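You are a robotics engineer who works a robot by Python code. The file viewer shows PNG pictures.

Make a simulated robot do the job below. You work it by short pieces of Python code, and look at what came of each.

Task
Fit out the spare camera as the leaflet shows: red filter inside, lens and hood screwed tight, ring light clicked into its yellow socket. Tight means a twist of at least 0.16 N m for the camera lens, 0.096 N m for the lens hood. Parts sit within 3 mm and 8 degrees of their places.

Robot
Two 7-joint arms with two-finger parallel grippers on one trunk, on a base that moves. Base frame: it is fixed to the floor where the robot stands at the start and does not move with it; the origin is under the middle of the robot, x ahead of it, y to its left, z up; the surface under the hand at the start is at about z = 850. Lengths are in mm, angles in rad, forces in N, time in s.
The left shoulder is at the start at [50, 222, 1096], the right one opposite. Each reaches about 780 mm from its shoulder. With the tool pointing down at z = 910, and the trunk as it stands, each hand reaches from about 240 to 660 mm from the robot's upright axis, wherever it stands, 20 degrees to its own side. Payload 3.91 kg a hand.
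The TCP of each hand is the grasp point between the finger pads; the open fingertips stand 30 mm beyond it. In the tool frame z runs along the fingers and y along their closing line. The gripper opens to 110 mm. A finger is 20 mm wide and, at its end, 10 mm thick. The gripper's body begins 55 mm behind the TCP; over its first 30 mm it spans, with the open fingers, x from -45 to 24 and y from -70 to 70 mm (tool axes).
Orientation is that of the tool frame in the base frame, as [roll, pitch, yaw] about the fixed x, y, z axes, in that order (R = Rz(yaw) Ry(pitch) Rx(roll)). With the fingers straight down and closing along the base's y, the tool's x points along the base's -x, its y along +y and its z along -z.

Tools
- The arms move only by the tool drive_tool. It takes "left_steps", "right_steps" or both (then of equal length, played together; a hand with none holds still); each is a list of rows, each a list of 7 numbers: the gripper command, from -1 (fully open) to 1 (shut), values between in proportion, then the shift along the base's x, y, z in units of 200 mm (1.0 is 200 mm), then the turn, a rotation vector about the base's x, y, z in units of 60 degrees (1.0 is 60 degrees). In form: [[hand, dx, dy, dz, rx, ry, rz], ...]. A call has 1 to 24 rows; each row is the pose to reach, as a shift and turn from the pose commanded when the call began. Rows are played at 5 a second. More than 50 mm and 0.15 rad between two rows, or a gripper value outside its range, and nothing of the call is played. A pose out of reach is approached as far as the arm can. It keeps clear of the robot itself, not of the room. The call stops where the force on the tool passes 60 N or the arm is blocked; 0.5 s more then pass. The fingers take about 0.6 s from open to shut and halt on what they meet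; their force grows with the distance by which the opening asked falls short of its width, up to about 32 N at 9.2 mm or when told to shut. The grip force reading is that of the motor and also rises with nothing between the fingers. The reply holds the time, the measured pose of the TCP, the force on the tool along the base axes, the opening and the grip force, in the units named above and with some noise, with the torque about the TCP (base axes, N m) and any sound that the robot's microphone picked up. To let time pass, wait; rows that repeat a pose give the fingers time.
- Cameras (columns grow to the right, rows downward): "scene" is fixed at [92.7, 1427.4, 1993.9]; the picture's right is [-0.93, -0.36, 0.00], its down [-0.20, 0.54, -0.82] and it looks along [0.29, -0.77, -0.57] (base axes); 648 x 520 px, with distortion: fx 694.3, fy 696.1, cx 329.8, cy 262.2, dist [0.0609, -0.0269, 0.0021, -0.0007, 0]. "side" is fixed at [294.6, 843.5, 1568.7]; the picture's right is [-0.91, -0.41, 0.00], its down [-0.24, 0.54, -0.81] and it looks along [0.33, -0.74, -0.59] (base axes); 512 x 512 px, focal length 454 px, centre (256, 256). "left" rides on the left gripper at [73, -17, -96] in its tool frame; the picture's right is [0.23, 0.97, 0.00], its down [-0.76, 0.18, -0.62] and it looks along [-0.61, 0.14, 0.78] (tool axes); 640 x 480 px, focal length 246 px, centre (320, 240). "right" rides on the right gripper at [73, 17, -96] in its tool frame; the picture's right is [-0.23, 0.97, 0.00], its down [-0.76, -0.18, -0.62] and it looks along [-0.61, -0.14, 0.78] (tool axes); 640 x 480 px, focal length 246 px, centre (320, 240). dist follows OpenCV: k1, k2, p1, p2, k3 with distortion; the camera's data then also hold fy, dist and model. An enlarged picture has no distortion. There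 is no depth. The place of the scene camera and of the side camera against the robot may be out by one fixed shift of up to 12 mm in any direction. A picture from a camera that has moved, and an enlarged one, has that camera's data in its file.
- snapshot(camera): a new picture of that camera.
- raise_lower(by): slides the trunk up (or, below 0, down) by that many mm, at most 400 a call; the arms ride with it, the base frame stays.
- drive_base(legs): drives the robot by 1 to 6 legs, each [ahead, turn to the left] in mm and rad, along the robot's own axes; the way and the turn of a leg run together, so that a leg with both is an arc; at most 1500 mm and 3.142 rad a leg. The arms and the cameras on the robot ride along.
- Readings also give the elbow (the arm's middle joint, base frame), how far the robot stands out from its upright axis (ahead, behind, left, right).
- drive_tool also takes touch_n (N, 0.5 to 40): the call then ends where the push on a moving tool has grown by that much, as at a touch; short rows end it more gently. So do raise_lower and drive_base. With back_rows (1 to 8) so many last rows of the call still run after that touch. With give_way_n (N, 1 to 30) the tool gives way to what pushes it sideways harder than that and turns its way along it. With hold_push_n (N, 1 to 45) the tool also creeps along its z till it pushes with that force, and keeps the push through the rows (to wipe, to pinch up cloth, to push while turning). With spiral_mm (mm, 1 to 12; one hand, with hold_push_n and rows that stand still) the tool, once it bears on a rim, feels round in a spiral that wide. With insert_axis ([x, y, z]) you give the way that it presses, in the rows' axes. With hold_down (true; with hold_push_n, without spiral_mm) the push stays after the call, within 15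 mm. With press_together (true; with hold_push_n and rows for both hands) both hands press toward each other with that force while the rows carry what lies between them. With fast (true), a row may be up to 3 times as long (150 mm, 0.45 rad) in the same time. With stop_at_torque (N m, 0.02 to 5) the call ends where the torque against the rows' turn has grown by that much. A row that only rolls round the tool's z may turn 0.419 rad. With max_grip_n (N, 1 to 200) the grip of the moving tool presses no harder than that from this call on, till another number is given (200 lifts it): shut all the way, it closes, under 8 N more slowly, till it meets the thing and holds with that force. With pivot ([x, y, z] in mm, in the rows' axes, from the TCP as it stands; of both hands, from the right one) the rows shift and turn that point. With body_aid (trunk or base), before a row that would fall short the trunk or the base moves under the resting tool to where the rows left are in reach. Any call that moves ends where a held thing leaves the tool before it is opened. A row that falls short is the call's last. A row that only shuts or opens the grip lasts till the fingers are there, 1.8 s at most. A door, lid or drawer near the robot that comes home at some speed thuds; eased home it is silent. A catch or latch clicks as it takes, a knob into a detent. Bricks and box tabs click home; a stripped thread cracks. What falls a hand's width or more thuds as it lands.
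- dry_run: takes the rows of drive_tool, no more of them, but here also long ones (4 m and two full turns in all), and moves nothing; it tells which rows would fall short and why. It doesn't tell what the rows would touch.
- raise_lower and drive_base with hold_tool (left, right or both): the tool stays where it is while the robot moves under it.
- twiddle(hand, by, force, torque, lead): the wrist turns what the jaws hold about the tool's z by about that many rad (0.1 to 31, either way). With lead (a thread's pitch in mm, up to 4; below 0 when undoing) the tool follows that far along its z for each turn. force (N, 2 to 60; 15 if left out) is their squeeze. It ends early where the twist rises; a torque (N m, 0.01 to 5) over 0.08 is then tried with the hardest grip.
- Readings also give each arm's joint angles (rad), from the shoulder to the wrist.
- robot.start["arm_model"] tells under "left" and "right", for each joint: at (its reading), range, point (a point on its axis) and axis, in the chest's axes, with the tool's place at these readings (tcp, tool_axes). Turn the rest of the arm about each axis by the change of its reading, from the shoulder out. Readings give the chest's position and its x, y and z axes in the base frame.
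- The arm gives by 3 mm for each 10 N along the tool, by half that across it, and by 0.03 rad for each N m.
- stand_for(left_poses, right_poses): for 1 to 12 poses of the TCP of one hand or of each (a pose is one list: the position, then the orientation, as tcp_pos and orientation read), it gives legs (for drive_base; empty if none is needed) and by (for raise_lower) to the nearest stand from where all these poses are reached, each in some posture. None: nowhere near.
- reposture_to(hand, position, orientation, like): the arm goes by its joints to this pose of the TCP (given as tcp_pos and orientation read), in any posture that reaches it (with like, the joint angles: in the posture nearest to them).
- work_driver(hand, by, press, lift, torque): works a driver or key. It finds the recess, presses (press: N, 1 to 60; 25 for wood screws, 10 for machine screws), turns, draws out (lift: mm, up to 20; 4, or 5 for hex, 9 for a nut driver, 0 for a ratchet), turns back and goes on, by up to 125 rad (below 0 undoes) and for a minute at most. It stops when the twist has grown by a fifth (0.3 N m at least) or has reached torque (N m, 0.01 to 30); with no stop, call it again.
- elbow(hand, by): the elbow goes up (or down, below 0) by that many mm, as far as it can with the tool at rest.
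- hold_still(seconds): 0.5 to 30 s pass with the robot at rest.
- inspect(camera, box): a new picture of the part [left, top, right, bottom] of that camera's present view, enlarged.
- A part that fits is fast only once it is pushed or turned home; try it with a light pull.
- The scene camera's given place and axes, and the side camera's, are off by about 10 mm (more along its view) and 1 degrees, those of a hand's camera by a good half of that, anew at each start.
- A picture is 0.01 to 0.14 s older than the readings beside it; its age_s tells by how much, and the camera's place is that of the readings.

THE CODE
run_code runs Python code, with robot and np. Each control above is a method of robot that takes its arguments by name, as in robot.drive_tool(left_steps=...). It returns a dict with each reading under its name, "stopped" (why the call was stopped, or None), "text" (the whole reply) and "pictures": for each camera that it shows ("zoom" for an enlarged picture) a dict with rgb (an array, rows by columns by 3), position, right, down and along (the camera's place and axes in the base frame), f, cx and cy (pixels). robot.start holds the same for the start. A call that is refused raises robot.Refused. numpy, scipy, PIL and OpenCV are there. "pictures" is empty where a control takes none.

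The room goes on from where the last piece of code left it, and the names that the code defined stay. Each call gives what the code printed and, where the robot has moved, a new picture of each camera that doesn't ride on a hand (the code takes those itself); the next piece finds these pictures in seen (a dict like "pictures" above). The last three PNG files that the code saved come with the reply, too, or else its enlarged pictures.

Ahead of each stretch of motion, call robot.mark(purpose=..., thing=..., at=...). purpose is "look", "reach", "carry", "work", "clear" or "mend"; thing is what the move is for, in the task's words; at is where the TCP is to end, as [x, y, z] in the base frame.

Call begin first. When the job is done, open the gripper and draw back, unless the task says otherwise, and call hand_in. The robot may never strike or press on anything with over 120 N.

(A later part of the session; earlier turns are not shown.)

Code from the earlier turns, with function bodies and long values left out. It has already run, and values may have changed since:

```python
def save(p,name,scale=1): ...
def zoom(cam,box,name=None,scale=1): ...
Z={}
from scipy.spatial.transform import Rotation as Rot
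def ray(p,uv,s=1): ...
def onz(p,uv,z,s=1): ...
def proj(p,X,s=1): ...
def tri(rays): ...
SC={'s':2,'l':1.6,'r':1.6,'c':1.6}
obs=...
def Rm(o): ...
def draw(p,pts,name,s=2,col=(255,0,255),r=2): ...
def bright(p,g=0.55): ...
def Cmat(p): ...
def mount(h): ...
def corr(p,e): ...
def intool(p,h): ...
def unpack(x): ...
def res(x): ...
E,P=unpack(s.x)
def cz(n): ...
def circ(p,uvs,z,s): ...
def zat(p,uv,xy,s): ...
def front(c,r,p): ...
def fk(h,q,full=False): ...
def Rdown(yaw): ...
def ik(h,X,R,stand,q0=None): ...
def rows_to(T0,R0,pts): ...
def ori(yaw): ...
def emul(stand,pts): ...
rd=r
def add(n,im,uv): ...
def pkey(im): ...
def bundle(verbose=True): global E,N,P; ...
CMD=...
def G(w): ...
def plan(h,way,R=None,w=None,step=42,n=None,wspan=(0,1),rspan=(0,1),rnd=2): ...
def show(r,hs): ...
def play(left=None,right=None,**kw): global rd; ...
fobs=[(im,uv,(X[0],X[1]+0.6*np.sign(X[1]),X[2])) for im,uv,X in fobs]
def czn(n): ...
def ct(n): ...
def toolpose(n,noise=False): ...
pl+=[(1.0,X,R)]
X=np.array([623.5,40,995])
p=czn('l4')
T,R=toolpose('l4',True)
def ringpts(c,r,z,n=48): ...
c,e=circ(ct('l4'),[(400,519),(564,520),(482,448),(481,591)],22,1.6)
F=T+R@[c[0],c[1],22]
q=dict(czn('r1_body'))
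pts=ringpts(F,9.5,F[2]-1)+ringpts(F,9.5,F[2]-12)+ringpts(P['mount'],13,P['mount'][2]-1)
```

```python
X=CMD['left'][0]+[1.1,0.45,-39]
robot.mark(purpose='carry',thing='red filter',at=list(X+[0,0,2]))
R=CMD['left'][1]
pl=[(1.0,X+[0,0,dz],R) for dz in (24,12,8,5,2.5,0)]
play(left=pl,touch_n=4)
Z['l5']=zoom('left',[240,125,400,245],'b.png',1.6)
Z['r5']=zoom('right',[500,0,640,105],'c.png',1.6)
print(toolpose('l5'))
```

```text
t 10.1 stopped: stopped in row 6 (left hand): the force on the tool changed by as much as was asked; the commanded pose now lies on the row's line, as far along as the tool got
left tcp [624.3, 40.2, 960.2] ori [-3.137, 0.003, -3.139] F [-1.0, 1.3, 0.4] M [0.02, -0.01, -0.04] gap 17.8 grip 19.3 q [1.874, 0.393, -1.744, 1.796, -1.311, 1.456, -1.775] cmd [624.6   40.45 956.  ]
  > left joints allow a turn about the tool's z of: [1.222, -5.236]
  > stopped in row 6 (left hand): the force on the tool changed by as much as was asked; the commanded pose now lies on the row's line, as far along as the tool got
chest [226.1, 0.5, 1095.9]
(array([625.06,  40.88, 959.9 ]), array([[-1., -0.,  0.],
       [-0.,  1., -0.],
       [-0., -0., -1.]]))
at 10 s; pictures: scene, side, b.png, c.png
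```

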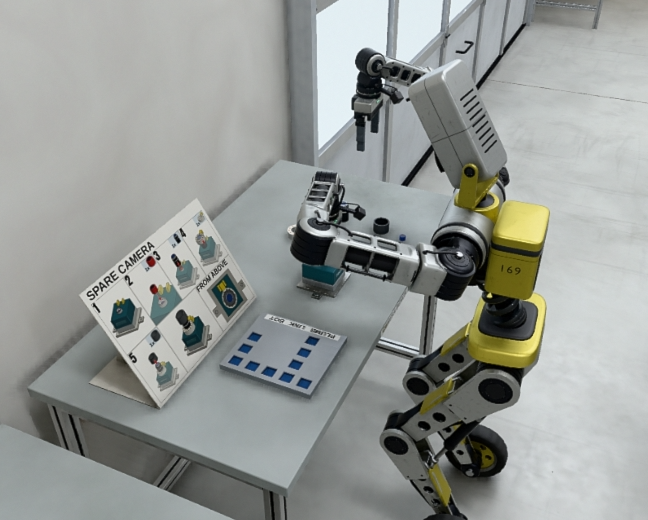

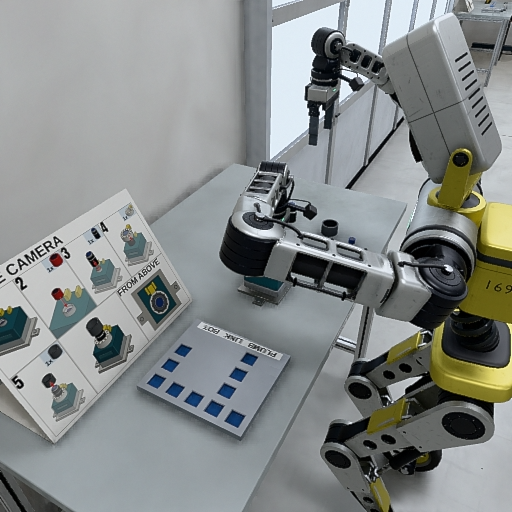

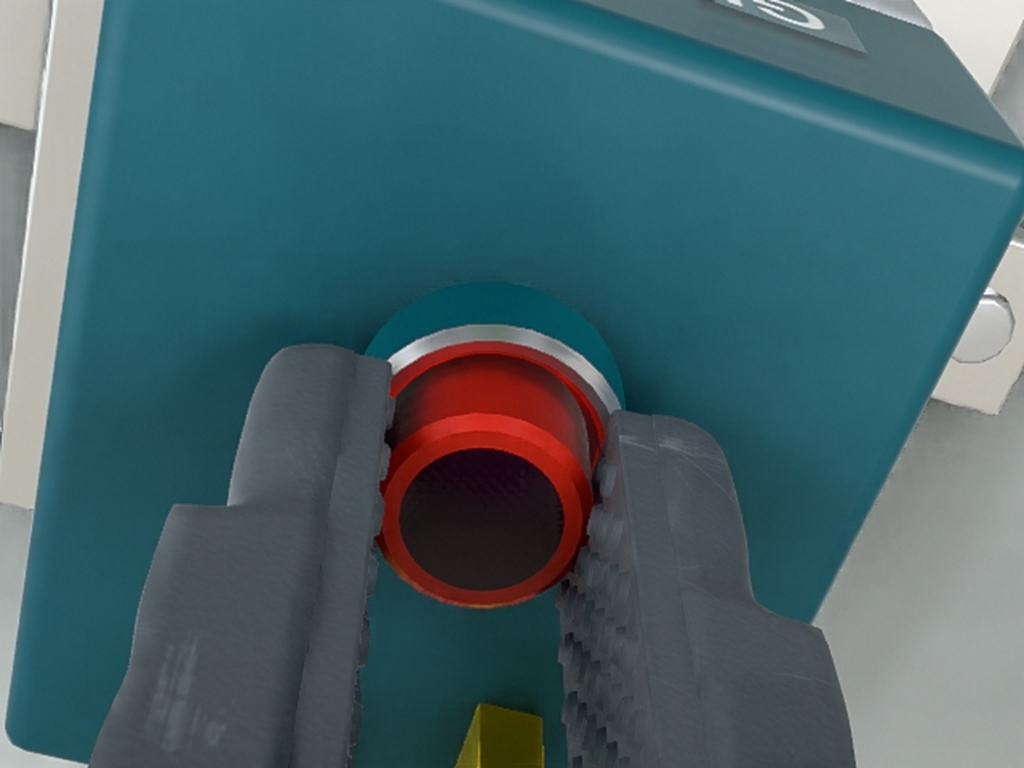

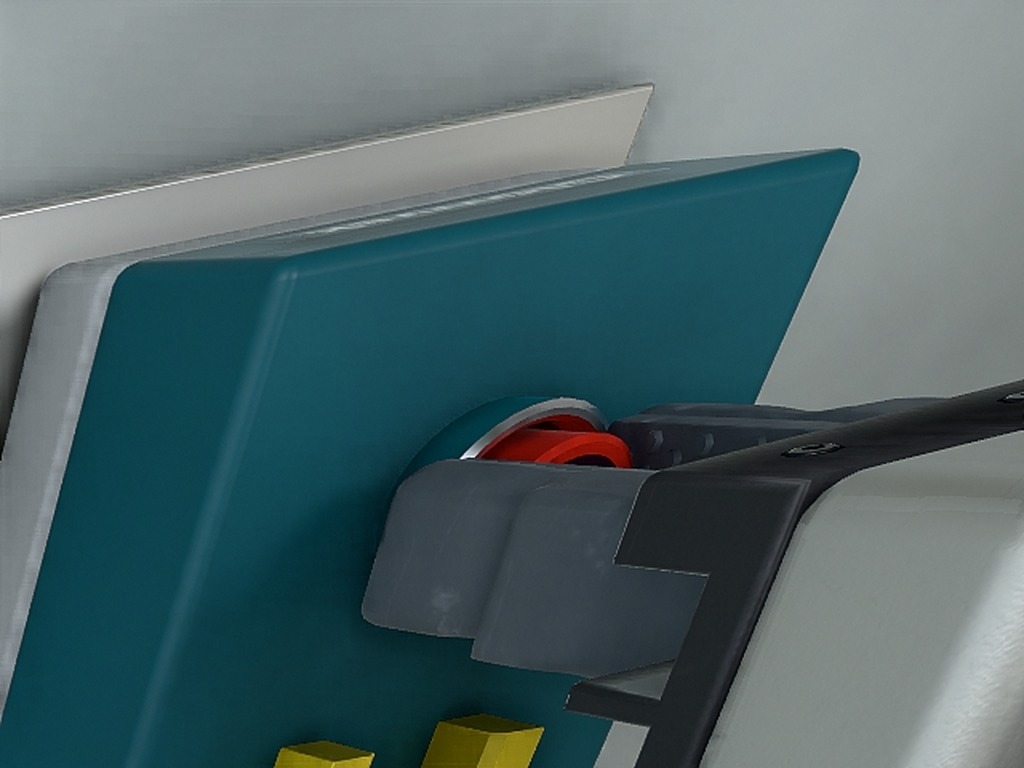

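```python
CMD['left'][0][2]=959.7
X0=CMD['left'][0].copy(); R=CMD['left'][1]
robot.mark(purpose='clear',thing='red filter',at=[520,370,975])
CMD['left'][2]=36
pl=[(G(27),X0,R),(G(36),X0+[0,0,3],R)]+plan('left',[X0+[0,0,50],[590,150,1010],[520,370,975]],w=60)
play(left=pl)
robot.mark(purpose='reach',thing='camera lens',at=[692,-274.4,955])
play(right=plan('right',[[690,-273,1000],[692,-274.4,955]],R=Rdown(0),w=60))
Z['s6']=zoom('side',[228,220,313,305],'a.png',2)
Z['r6']=zoom('right',[235,125,415,260],'b.png',1.6)
p=robot.snapshot(camera='right')['pictures']['right']; save(p,'c.png',1.6)
print(toolpose('r6'))
```

```text
t 13.4 stopped: None
left tcp [518.0, 368.2, 975.4] ori [-3.14, 0.001, 3.138] F [0.0, 0.8, 0.3] M [0.02, -0.02, 0.0] gap 58.6 grip 0.0 q [1.946, 1.616, -1.667, 2.236, -1.408, 1.798, -2.503] cmd [520. 370. 975.]
  > left joints allow a turn about the tool's z of: [0.349, -5.411]
chest [226.2, 0.3, 1096.4]
t 15.3 stopped: None
right tcp [691.4, -272.7, 955.2] ori [3.14, -0.005, 3.141] F [-0.3, -0.2, -0.6] M [-0.02, -0.04, -0.03] gap 59.9 grip 0.0 q [1.904, 0.916, -1.866, 1.667, -1.368, 1.529, -2.426] cmd [ 692.  -274.4  955. ]
  > right joints allow a turn about the tool's z of: [5.585, -0.524]
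chest [226.0, 0.5, 1096.0]
(array([ 692.32, -273.46,  956.89]), array([[-1.,  0., -0.],
       [ 0.,  1.,  0.],
       [ 0.,  0., -1.]]))
at 15 s; pictures: scene, side, a.png, b.png, c.png
```

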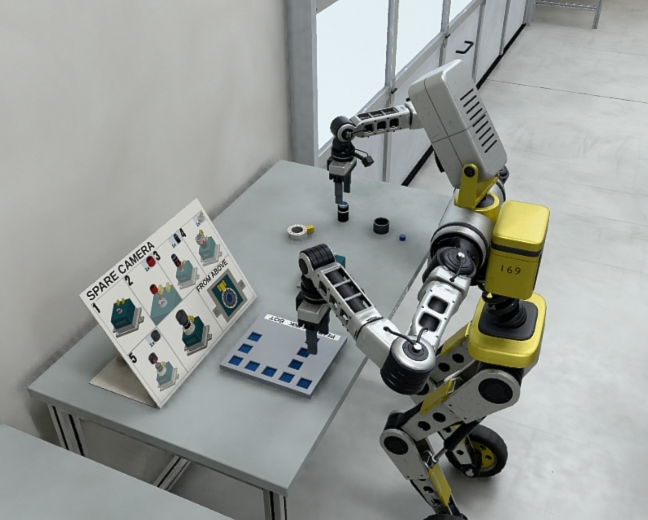

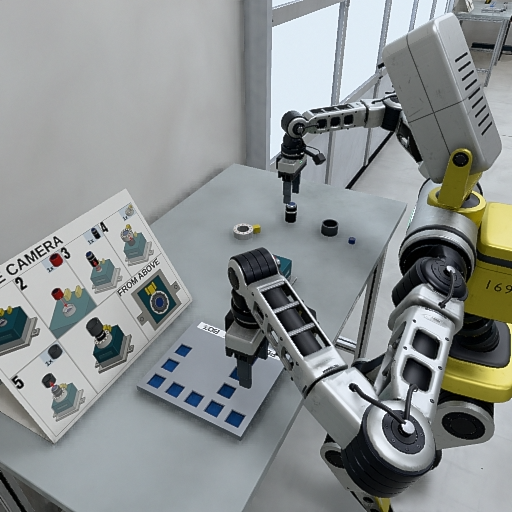

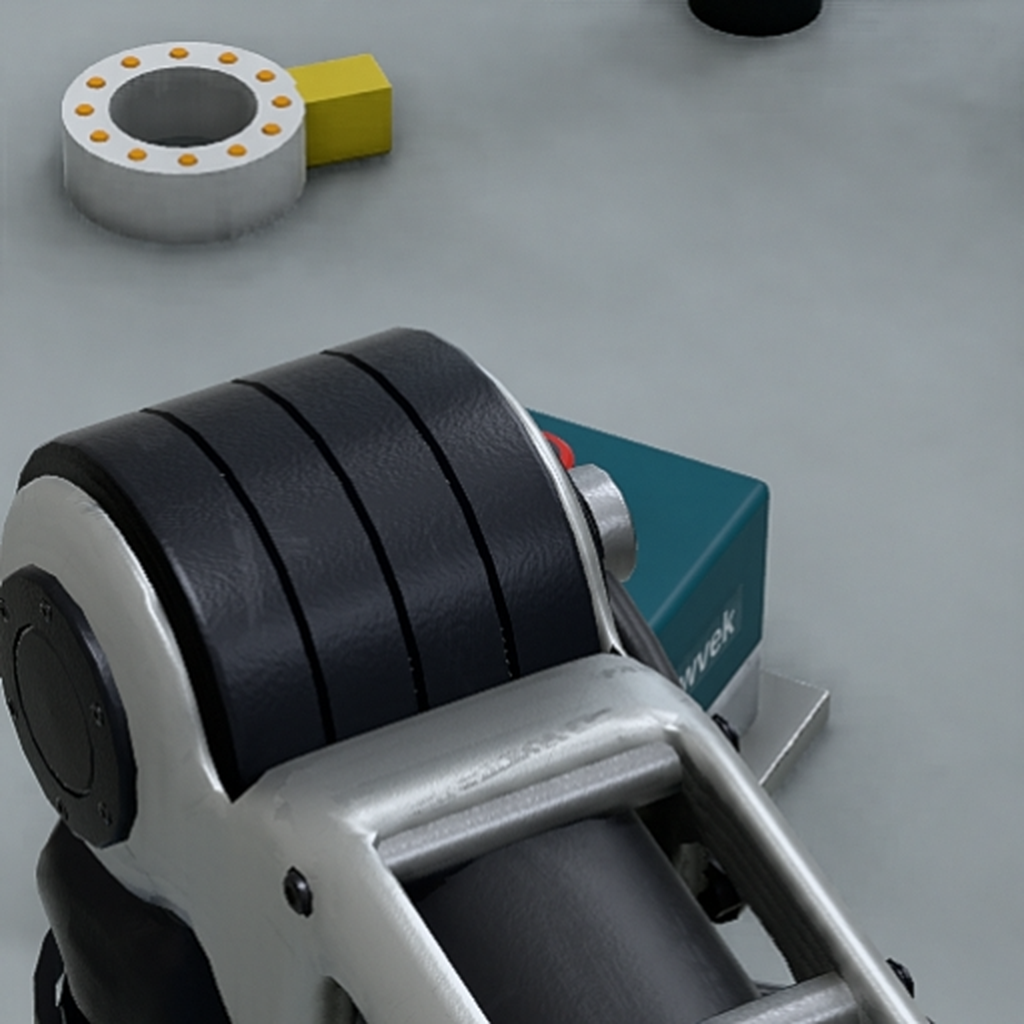

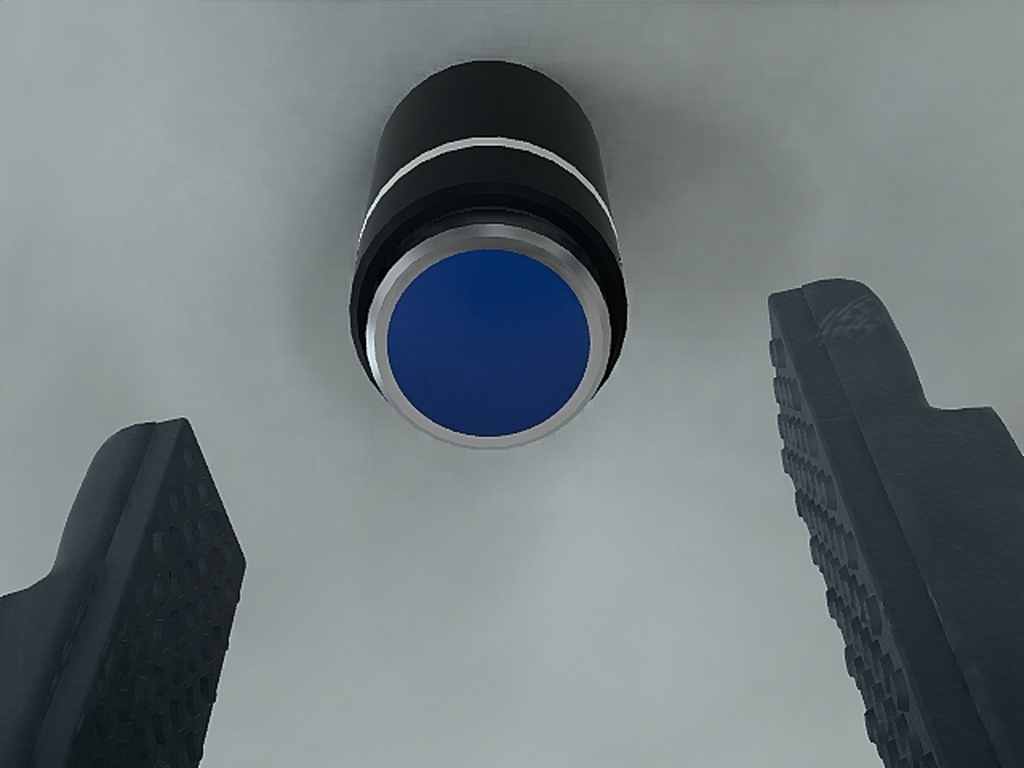

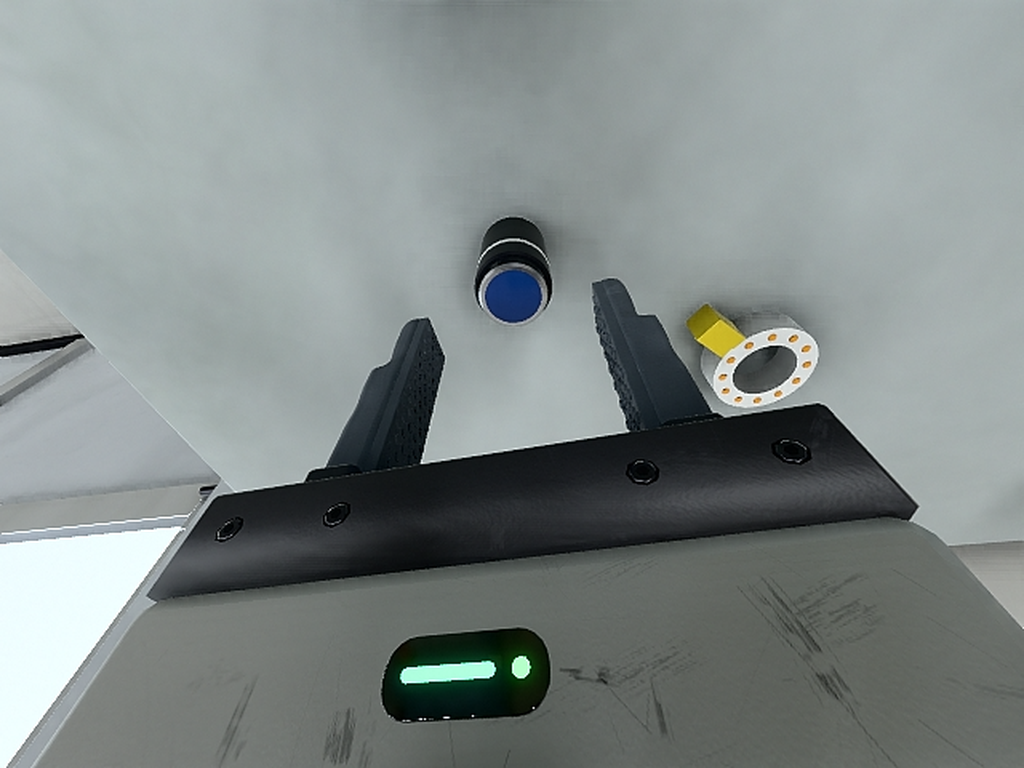

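```python
import cv2
Z['r6b']=zoom('right',[410,170,543,270],'b.png',1.6)
def blob(p,mask,seed=None):
    n,lab,stt,cen=cv2.connectedComponentsWithStats(mask.astype(np.uint8))
    k=1+np.argmax(stt[1:,4]) if seed is None else lab[int(seed[1]),int(seed[0])]
    big=cv2.resize((lab==k).astype(np.float32),None,fx=4,fy=4,interpolation=cv2.INTER_LINEAR)>0.5
    cs,_=cv2.findContours(big.astype(np.uint8),cv2.RETR_EXTERNAL,cv2.CHAIN_APPROX_NONE)
    return (max(cs,key=len)[::8,0,:]+0.5)/4
def blue(p):
    a=p['rgb'].astype(int); return blob(p,(a[...,2]-a[...,0]>35))
p=cz('r6'); c,e=circ(p,blue(p),P['lens'][2],1); print(c,e,P['lens'])
for n in ('r1_ring','r_parts','l_parts'):
    a=Z[n]['rgb'].astype(int); uv=dict(obs['lens'])[n]
    print(n,circ(czn(n),blob(Z[n],a[...,2]-a[...,0]>45,np.array(uv)/1.6),P['lens'][2],1))
add('lens','r6',tuple(proj(p,[c[0],c[1],P['lens'][2]],1.6)))
new=[('r6',(187/1.6,417/1.6),(10,-30.6,30)),('r6',(247/1.6,564/1.6),(-10,-30.6,30)),('r6',(768/1.6,294/1.6),(10,30.6,30))]
print(proj(ct('r6'),[x[2] for x in new],1.6)); fobs+=new
print(proj(cz('r6b'),[P['ring'],P['plug1'],P['plug2']],1.6))
Z['s6b']=zoom('side',[250,150,335,235],'a.png',2)
```

```text
[ 692.11 -273.45   12.09] 0.13146033053659956 [ 692.55 -274.47  905.07]
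r1_ring (array([ 692.68, -274.42,   11.99]), np.float64(0.1729263198575044))
r_parts (array([ 693.34, -274.6 ,   11.98]), np.float64(0.3773739407673311))
l_parts (array([ 692.82, -274.55,   11.82]), np.float64(0.482109393215163))
[[186.09 415.34]
 [248.13 566.1 ]
 [765.51 293.58]]
[[507.52 477.6 ]
 [294.72 233.91]
 [189.98 330.78]]
at 15 s; pictures: b.png, a.png
```

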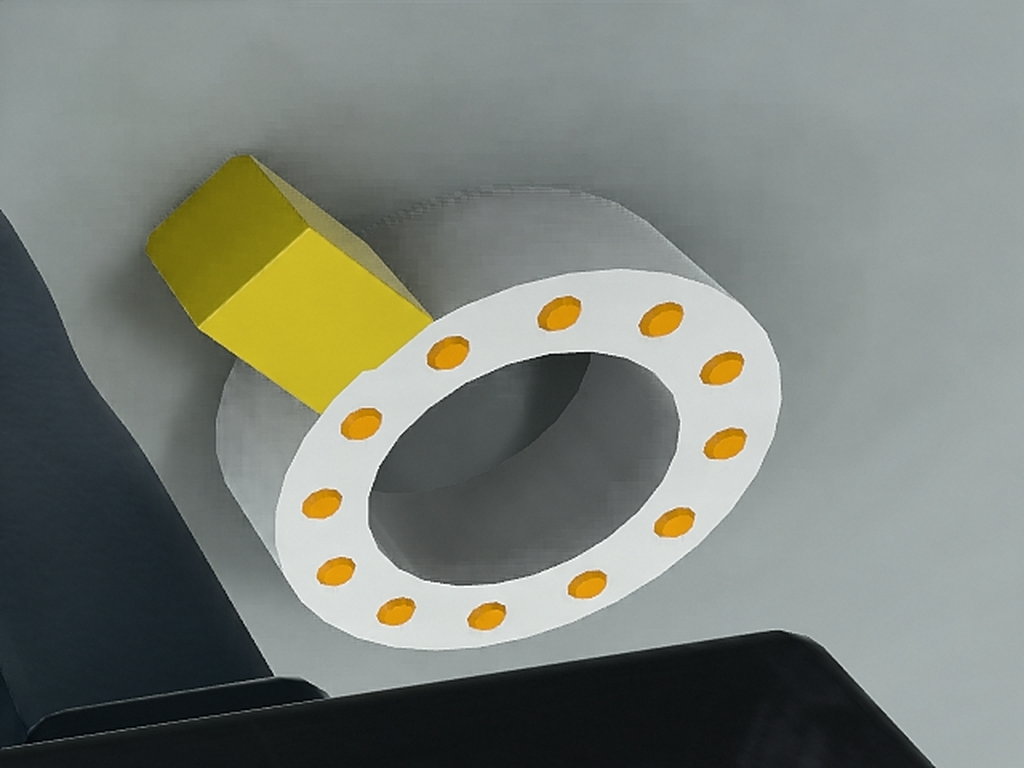

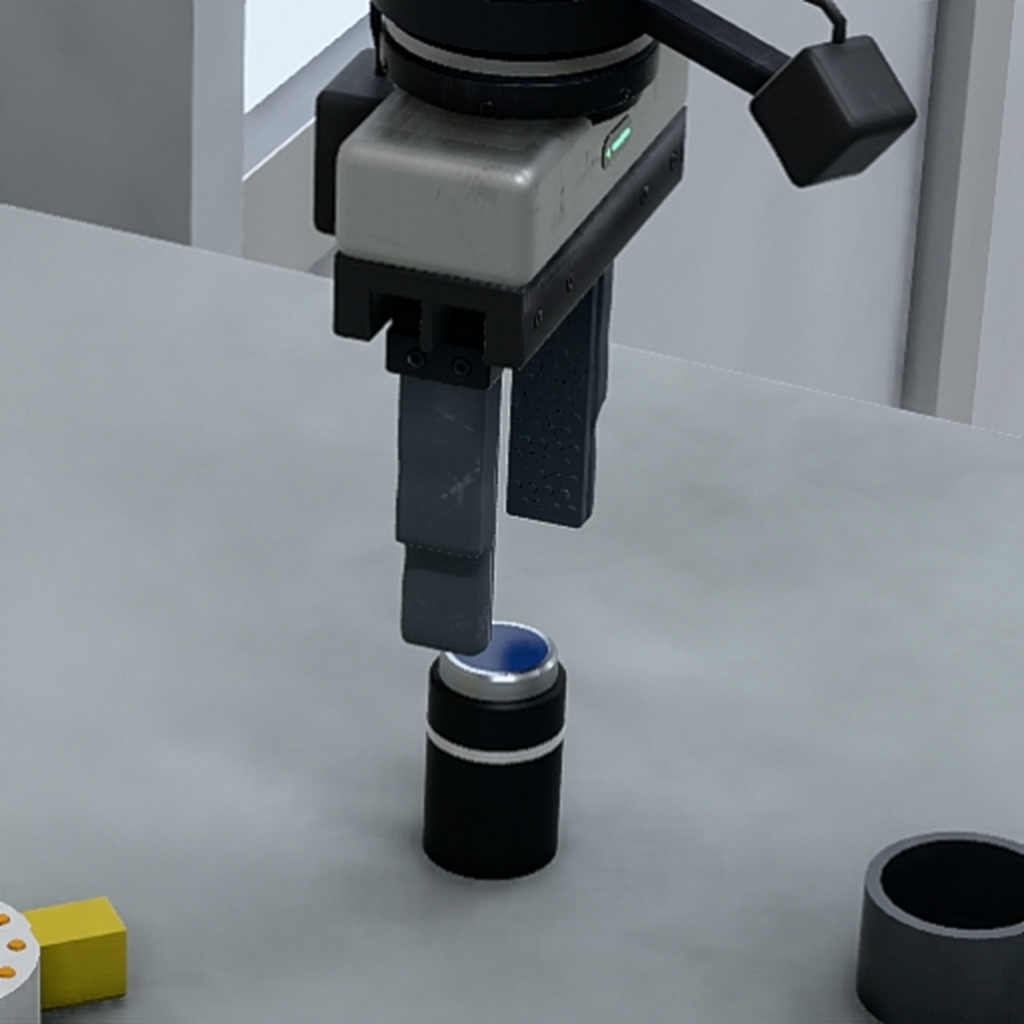

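```python
add('plug1','r6b',(309,227)); add('plug2','r6b',(198,328))
def leds(p):
    a=p['rgb'].astype(int); m=(a[...,0]-a[...,2]>90)&(a[...,0]-a[...,1]>35)
    n,lab,stt,cen=cv2.connectedComponentsWithStats(m.astype(np.uint8))
    big=np.median(np.sort(stt[1:,4])[::-1][:6])
    return np.array([cen[k]+0.5 for k in range(1,n) if 0.45*big<stt[k,4]<2*big])
for n in ('r6b','r1_ring','s_parts'):
    p=cz(n); l=leds(p); c,e=circ(p,l,P['ring'][2]+0.4,1); print(n,len(l),c,e)
    if e<0.6: add('ring',n,tuple(proj(p,[c[0],c[1],P['ring'][2]],SC[n[0]])))
bundle(False)
for c in 'lr': print(c,E[c][:3],np.degrees(E[c][3:]))
T,R=toolpose('r6',True); print('tool',T,R[:,2]*1000,'lens',P['lens'],'ring',P['ring'],P['plug1'],P['plug2'],'mount',P['mount'])
print('lens in tool',R.T@(P['lens']-T))
print('reading z axis',Rm(rd['right_orientation'])[:,2]*1000)
print(proj(cz('s6b'),[T+R@np.array(x) for x in ([-10,-30.6,30],[10,-30.6,30],[-10,40,30],[10,40,30])],2))
```

```text
r6b 12 [ 789.23 -142.36   23.69] 0.10600058816532254
r1_ring 12 [ 789.64 -144.6    23.57] 0.06795356325202562
s_parts 12 [ 789.66 -143.63   23.61] 0.23815148734323088
rms 0.4759419282624716 [(('earL1', 's_body'), np.float64(-1.9))]
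l [1.81 1.96 5.  ] [-0.25  0.34  0.33]
r [ 0.15  2.63 -4.83] [-0.21 -0.2  -0.26]
tool [ 692.6  -274.02  956.81] [  -3.64    1.33 -999.99] lens [ 692.12 -273.99  905.59] ring [ 789.11 -143.46  869.3 ] [ 747.35 -171.87  869.04] [ 758.31 -183.23  869.08] mount [624.26  39.74 928.05]
lens in tool [ 0.3  -0.03 51.22]
reading z axis [  -5.      1.6  -999.99]
[[506.48 509.44]
 [582.24 524.41]
 [401.97 638.02]
 [480.2  654.25]]
at 15 s; pictures: none, as the robot has not moved
```

```python
def upright(h,r=None):
    z=Rm((r or rd)[h+'_orientation'])[:,2]
    return Rot.from_rotvec(np.cross(z,[0,0,-1.])).as_matrix()@CMD[h][1]
X=CMD['right'][0]+[-0.5,0,-55]
robot.mark(purpose='reach',thing='camera lens',at=list(X))
R=upright('right')
pl=plan('right',[X],R=R,w=46,n=3)+[(G(46),X,R),(1.0,X,R)]
play(right=pl[:3]+pl[4:])
Z['r7']=zoom('right',[225,140,425,290],'b.png',1.6)
Z['s7']=zoom('side',[250,160,335,245],'a.png',2)
print(toolpose('r7'))
```

```text
t 16.8 stopped: None
right tcp [690.8, -275.5, 901.5] ori [-3.138, 0.005, 3.141] F [0.5, -0.4, 0.1] M [-0.03, 0.01, -0.02] gap 33.1 grip 32.3 q [1.824, 0.922, -1.929, 1.693, -1.443, 1.401, -2.407] cmd [ 691.5 -274.4  900. ]
  > right joints allow a turn about the tool's z of: [5.411, -0.524]
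chest [226.1, 0.4, 1096.0]
(array([ 692.07, -275.21,  902.76]), array([[-1.  ,  0.  ,  0.01],
       [ 0.  ,  1.  , -0.01],
       [-0.01, -0.01, -1.  ]]))
at 17 s; pictures: scene, side, b.png, a.png
```

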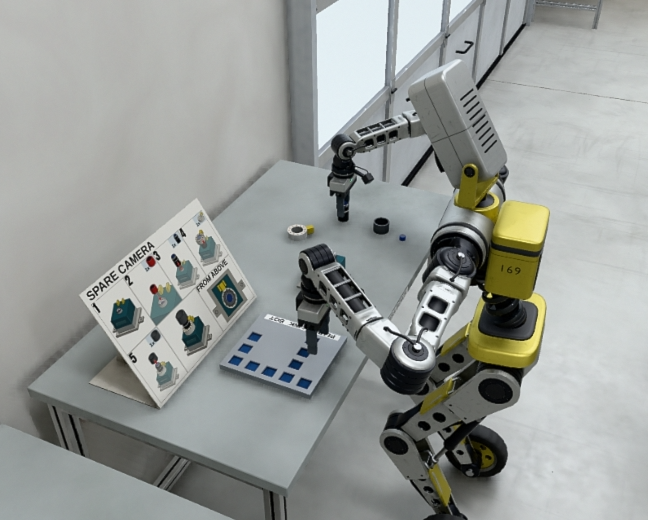

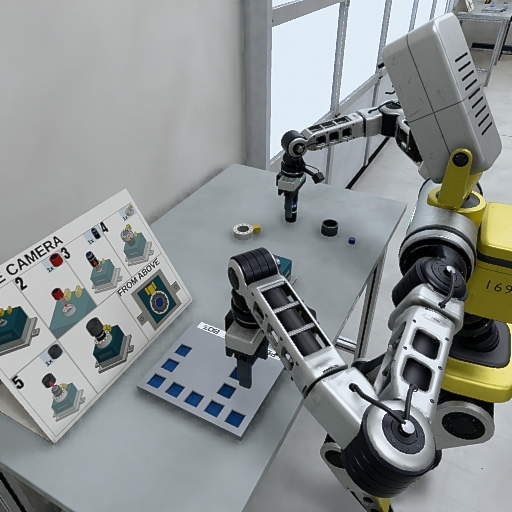

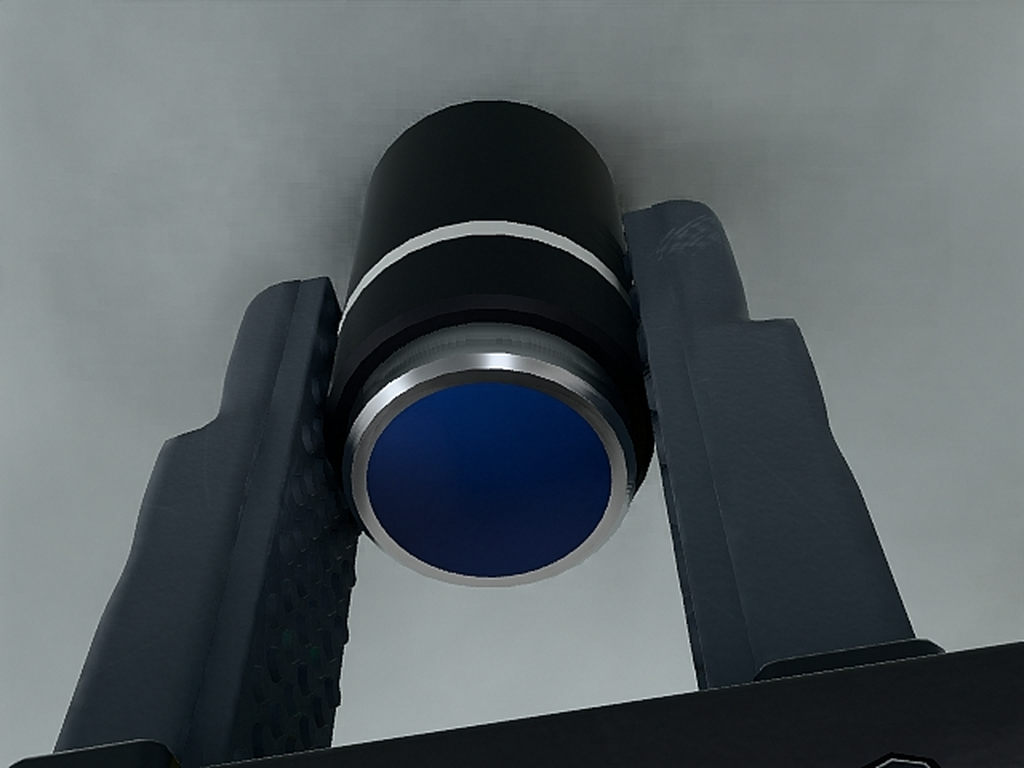

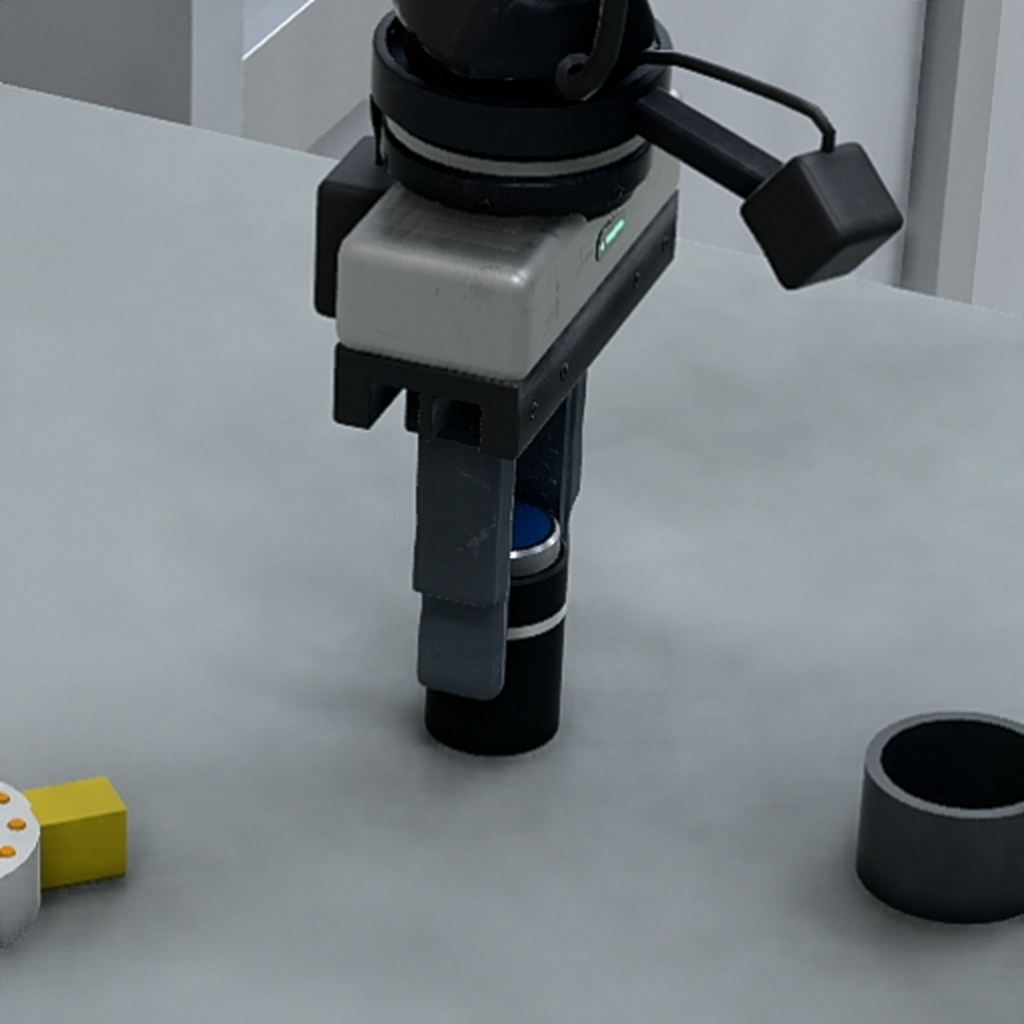

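```python
def bl(n,seed):
    a=Z[n]['rgb'].astype(float); a=cv2.GaussianBlur(a,(0,0),0.6)
    return blob(Z[n],(a[...,2]-a[...,0]>15)&(a[...,0]<70),np.array(seed)/1.6)
for z in (-5,-4,-3,-2): print(z,circ(ct('r7'),bl('r7',(490,480)),z,1))
print(circ(czn('r6'),bl('r6',(490,340)),P['lens'][2],1))
X=np.array([628,-18,1016])
robot.mark(purpose='carry',thing='camera lens',at=[624.5,39.7,977])
play(right=plan('right',[[690,-268,965],[655,-130,1018],X]))
Z['r8']=zoom('right',[300,75,500,225],'b.png',1.6)
p=robot.snapshot(camera='right')['pictures']['right']; save(p,'c.png',1.6)
print(toolpose('r8'))
```

```text
-5 (array([ 1.9 ,  0.34, 11.82]), np.float64(0.16644561255241364))
-4 (array([ 1.15,  0.16, 11.94]), np.float64(0.16817191967432166))
-3 (array([ 0.41, -0.01, 12.07]), np.float64(0.1698982260827222))
-2 (array([-0.34, -0.19, 12.19]), np.float64(0.17162453304708158))
(array([ 692.1 , -273.96,   12.08]), np.float64(0.2234200513798843))
t 19.1 stopped: None
right tcp [626.7, -16.9, 1018.2] ori [-3.138, 0.005, 3.139] F [-0.2, -0.3, -0.3] M [0.03, -0.02, -0.03] gap 33.1 grip 32.2 q [2.014, 0.297, -1.73, 1.672, -1.157, 1.513, -1.812] cmd [ 628.  -18. 1016.]
  > right joints allow a turn about the tool's z of: [5.411, -1.222]
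chest [226.2, 0.4, 1095.8]
(array([ 627.96,  -16.59, 1017.56]), array([[-1.  ,  0.  ,  0.01],
       [ 0.  ,  1.  , -0.  ],
       [-0.01, -0.  , -1.  ]]))
at 19 s; pictures: scene, side, b.png, c.png
```

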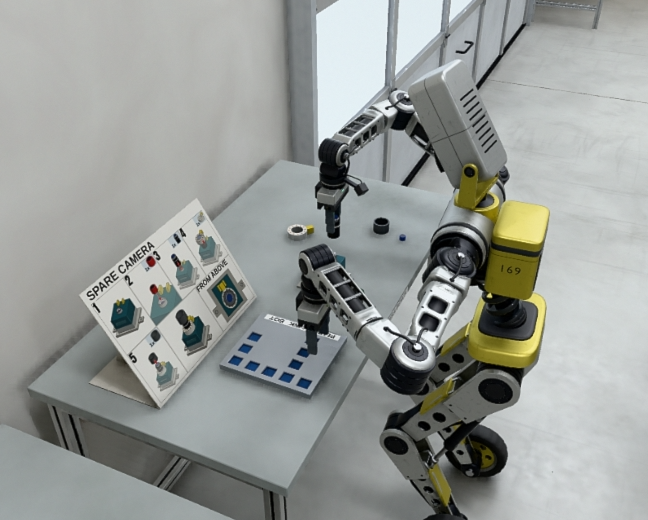

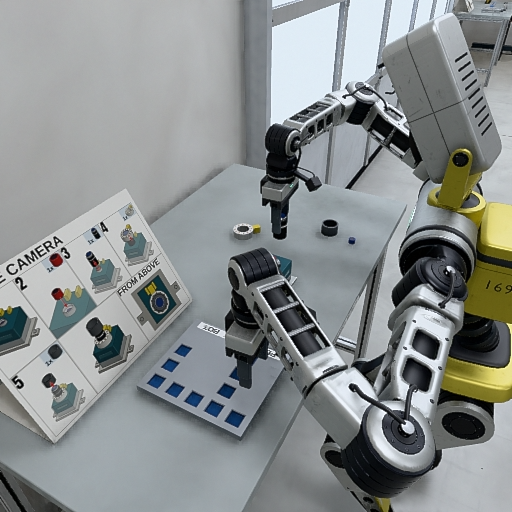

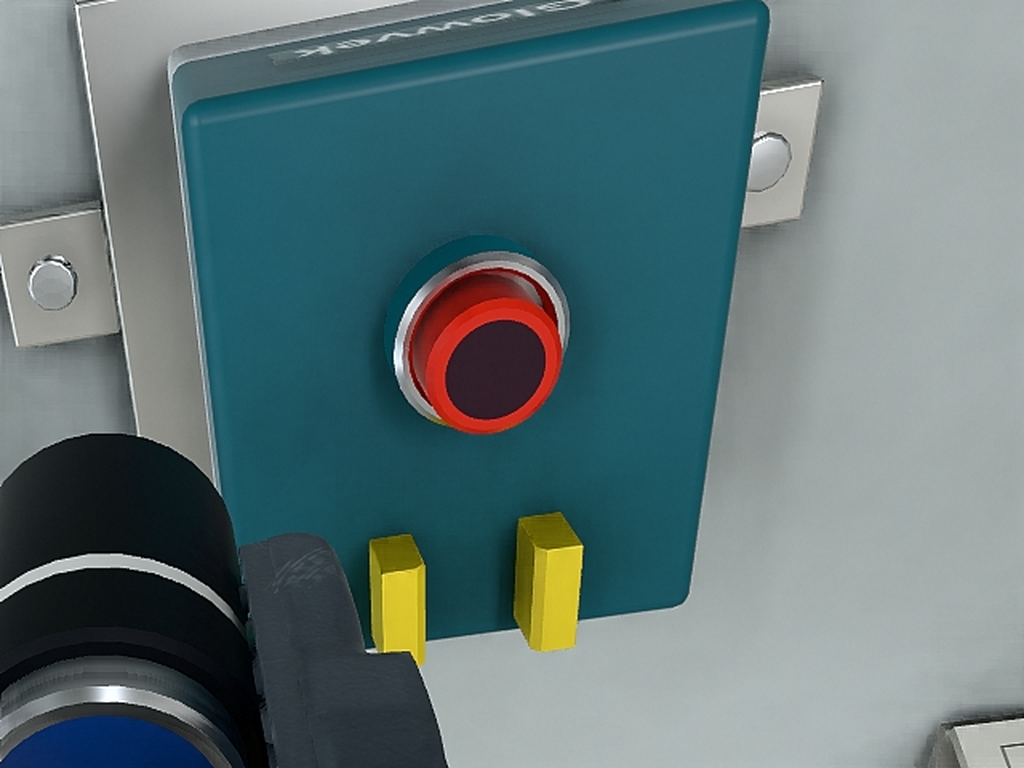

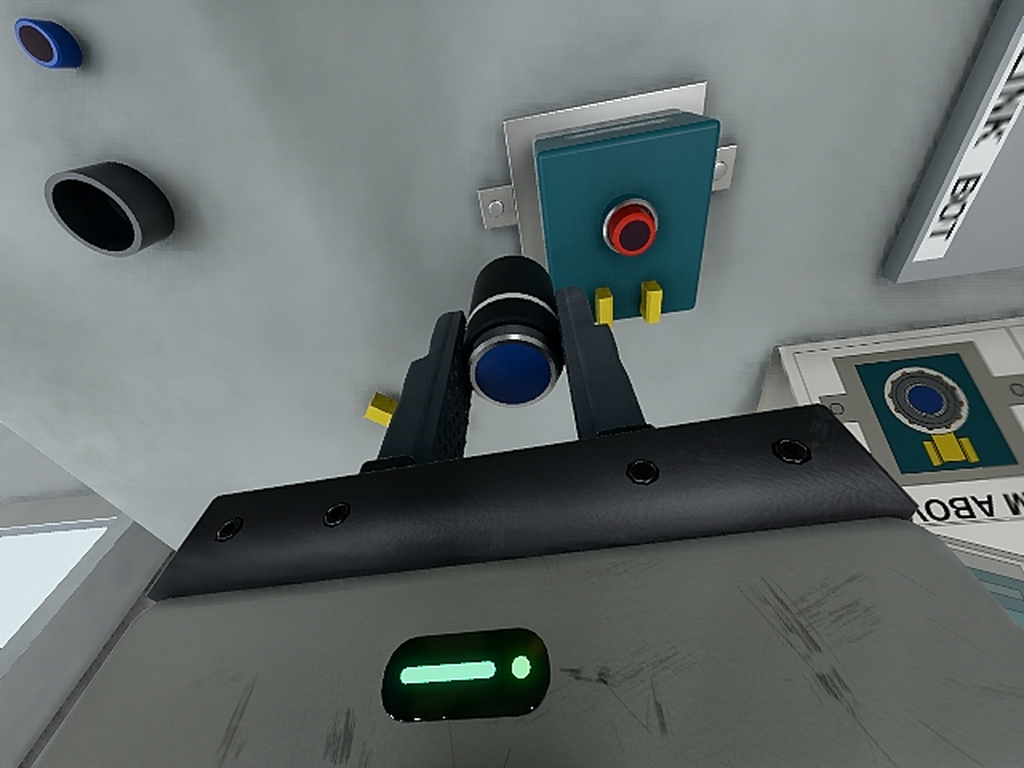

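```python
for n,uv in dict(plateB=(77,5),earL1=(822,82),earL2=(801,218),earR2=(17,346),boltR=(52,286),sockL1=(583,545),sockL2=(575,647),sockR1=(382,573)).items(): add(n,'r8',uv)
bundle(False)
for c in 'lr': print(c,E[c][:3],np.degrees(E[c][3:]))
for n in ('mount','sens','sockL1','sockL2','sockR1','sockR2','plateA','plateB','plateC','plateD','hood','ring','lens','red'): print(n,P[n])
p=czn('r8'); T,R=toolpose('r8',True); print('tool',T,R[:,2]*1000)
for dz in (1,1.5): print('mount',circ(p,[(393,355),(500,251),(569,325),(430,419),(430,279)],P['mount'][2]-dz,1.6),circ(czn('l4'),[(369,300),(607,305),(488,192),(400,379),(568,385)],P['mount'][2]-dz,1.6))
a=p['rgb'].astype(int); b=blob(p,(a[...,0]<120)&(a[...,1]<70),(310,231))
for z in (935,936,937): print('filter',z,circ(p,b,z,1))
Z['r8b']=zoom('right',[225,140,425,290])
for z in (-3.5,-3): 
    c,e=circ(ct('r8b'),bl('r8b',(490,480)),z,1); print(c,T+R@[c[0],c[1],z])
pts=ringpts(c,17,z+56.3)+ringpts(c,17,z+8)
draw(bright(ct('r8b')),pts,'a.png',1.6,(255,0,0),1)
```

```text
rms 0.48389113895239927 [(('earL1', 's_body'), np.float64(-2.0))]
l [1.87 1.95 5.03] [-0.26  0.32  0.32]
r [-0.04  2.68 -4.88] [-0.2  -0.14 -0.25]
mount [624.16  39.94 928.08]
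sens [624.48  39.81 923.84]
sockL1 [658.73  53.52 931.28]
sockL2 [677.52  52.03 931.93]
sockR1 [656.46  21.56 931.74]
sockR2 [675.25  20.26 932.23]
plateA [584.27  97.31 855.06]
plateB [576.75 -11.57 855.55]
plateC [693.09  89.67 855.43]
plateD [685.67 -19.13 856.77]
hood [ 565.3  -257.2   877.99]
ring [ 789.02 -143.24  869.37]
lens [ 692.06 -273.85  905.61]
red [476.76  12.93 862.06]
tool [ 628.22  -17.36 1018.26] [   5.58   -4.34 -999.98]
mount (array([624.69,  39.81,  12.72]), np.float64(0.08749556253150459)) (array([624.58,  39.84,  12.79]), np.float64(0.13447549171391238))
mount (array([624.87,  39.91,  12.75]), np.float64(0.08772321098181024)) (array([624.79,  39.89,  12.83]), np.float64(0.13489147499163145))
filter 935 (array([626.2 ,  40.08,   7.06]), np.float64(0.1203598015379761))
filter 936 (array([625.8 ,  39.86,   7.03]), np.float64(0.1197065522982168))
filter 937 (array([625.41,  39.65,   6.99]), np.float64(0.1190533030585339))
[ 0.73  0.04 12.01] [ 627.47  -17.31 1021.75]
[ 0.36 -0.05 12.07] [ 627.84  -17.4  1021.25]
at 19 s; pictures: a.png
```

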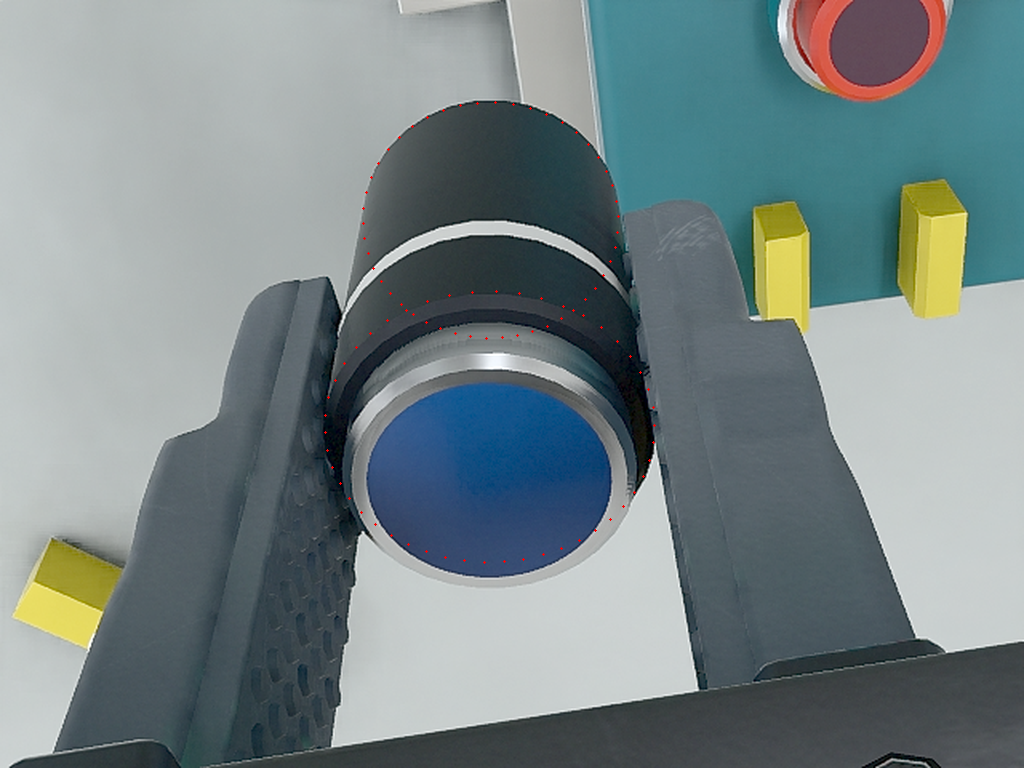

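```python
M=np.array([624.6,39.8])
X=CMD['right'][0]+[-3.2,57.2,-25]
robot.mark(purpose='carry',thing='camera lens',at=list(X))
play(right=plan('right',[X+[0,-3,14],X],R=Rdown(0),n=4))
Z['r9']=zoom('right',[205,75,445,255],'b.png',1.6)
print(toolpose('r9')); print({n:proj(cz('r9'),P[n],1.6) for n in ('plateA','plateB','earL1','earL2','earR1','earR2','boltL','boltR')})
```

```text
t 20.2 stopped: None
right tcp [625.7, 40.0, 992.0] ori [3.139, 0.001, 3.137] F [0.0, 0.9, -0.4] M [0.01, 0.03, 0.0] gap 33.1 grip 32.0 q [1.951, 0.122, -1.737, 1.555, -1.19, 1.466, -1.758] cmd [624.8  39.2 991. ]
  > right joints allow a turn about the tool's z of: [5.236, -1.222]
chest [226.2, 0.5, 1095.9]
(array([625.86,  39.25, 990.64]), array([[-1.,  0.,  0.],
       [ 0.,  1.,  0.],
       [-0.,  0., -1.]]))
{'plateA': array([743.59,  11.6 ]), 'plateB': array([190.3 , 116.36]), 'earL1': array([852.37, 178.33]), 'earL2': array([847.54, 290.67]), 'earR1': array([145.22, 299.39]), 'earR2': array([179.68, 397.14]), 'boltL': array([807.27, 247.16]), 'boltR': array([200.07, 347.56])}
at 20 s; pictures: scene, side, b.png
```

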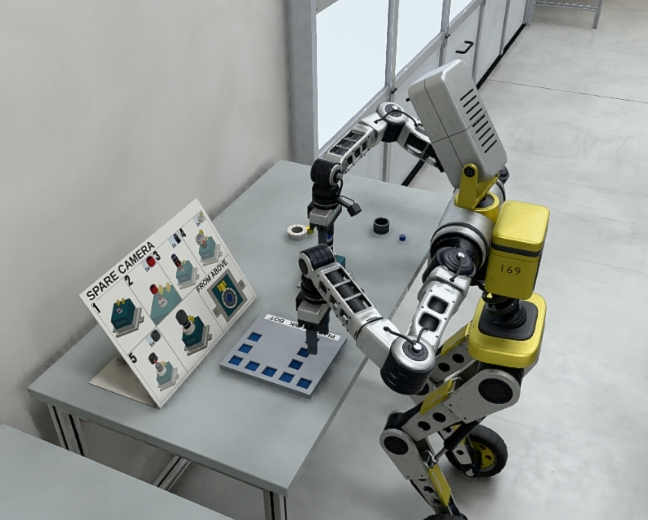

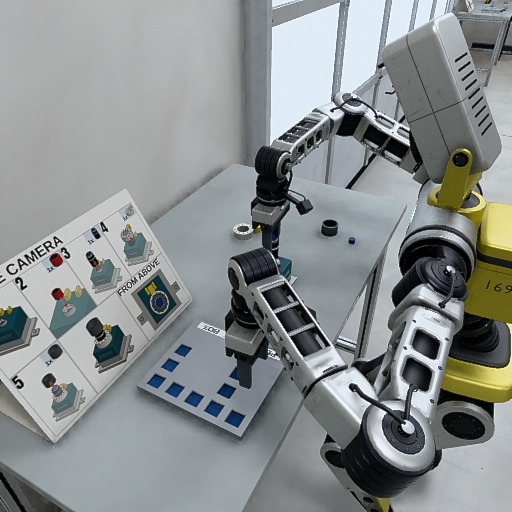

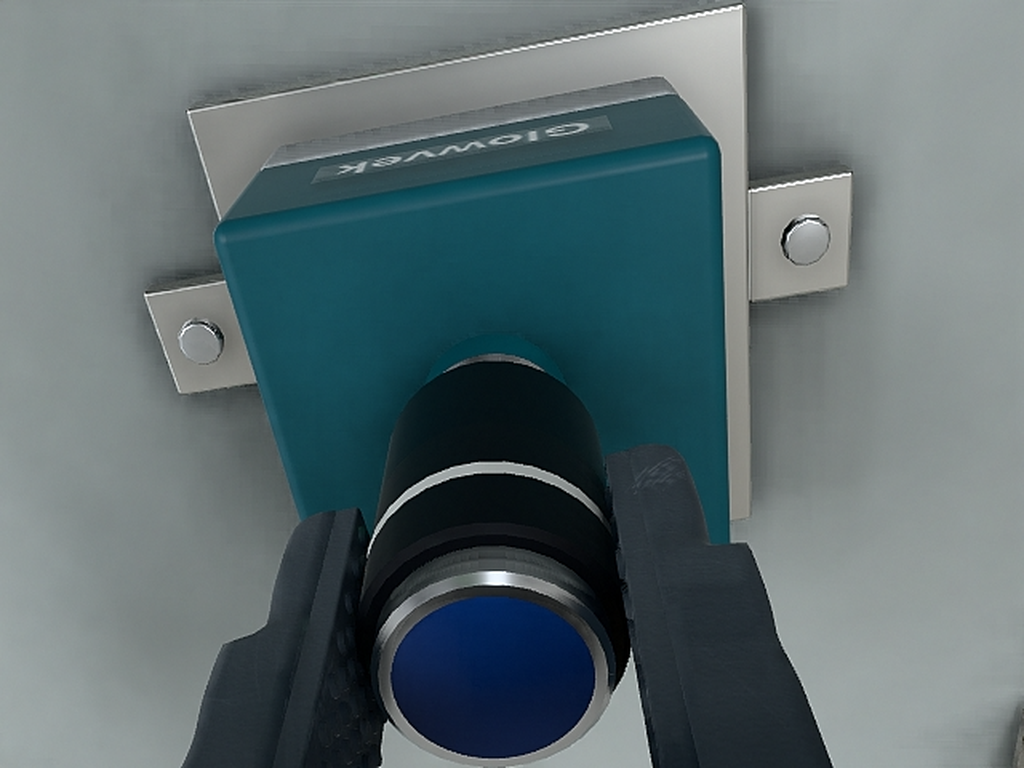

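```python
for n,uv in dict(plateA=(743,6),plateB=(188.5,111),earL1=(851.5,173),earL2=(847.5,286),earR1=(144.5,294),earR2=(179,393),boltL=(806.5,241.5),boltR=(200,343),plateC=(749,518)).items(): add(n,'r9',uv)
bundle(False)
for c in 'lr': print(c,E[c][:3],np.degrees(E[c][3:]))
p=czn('r9'); T,R=toolpose('r9',True); print('tool',T,R[:,2]*1000,'bottom',T+R@[0.4,0,53.3],P['mount'],P['sens'])
c,e=circ(czn('r8'),[(393,355),(500,251),(569,325),(430,419),(430,279)],P['mount'][2]-1,1.6); print(c)
Z['r9b']=zoom('right',[268,130,375,210])
draw(bright(czn('r9b'),0.7),ringpts(c,c[2],P['mount'][2]-1),'a.png',1.6,(255,0,0),1)
```

```text
rms 0.47973057174539124 [(('earL1', 's_body'), np.float64(-1.9))]
l [1.84 2.01 5.04] [-0.23  0.33  0.32]
r [ 0.02  2.76 -4.86] [-0.17 -0.16 -0.27]
tool [626.52  39.24 990.87] [    1.53     1.86 -1000.  ] bottom [626.2   39.34 937.57] [623.97  39.93 928.02] [624.29  39.8  923.78]
[624.51  39.81  12.72]
at 20 s; pictures: a.png
```

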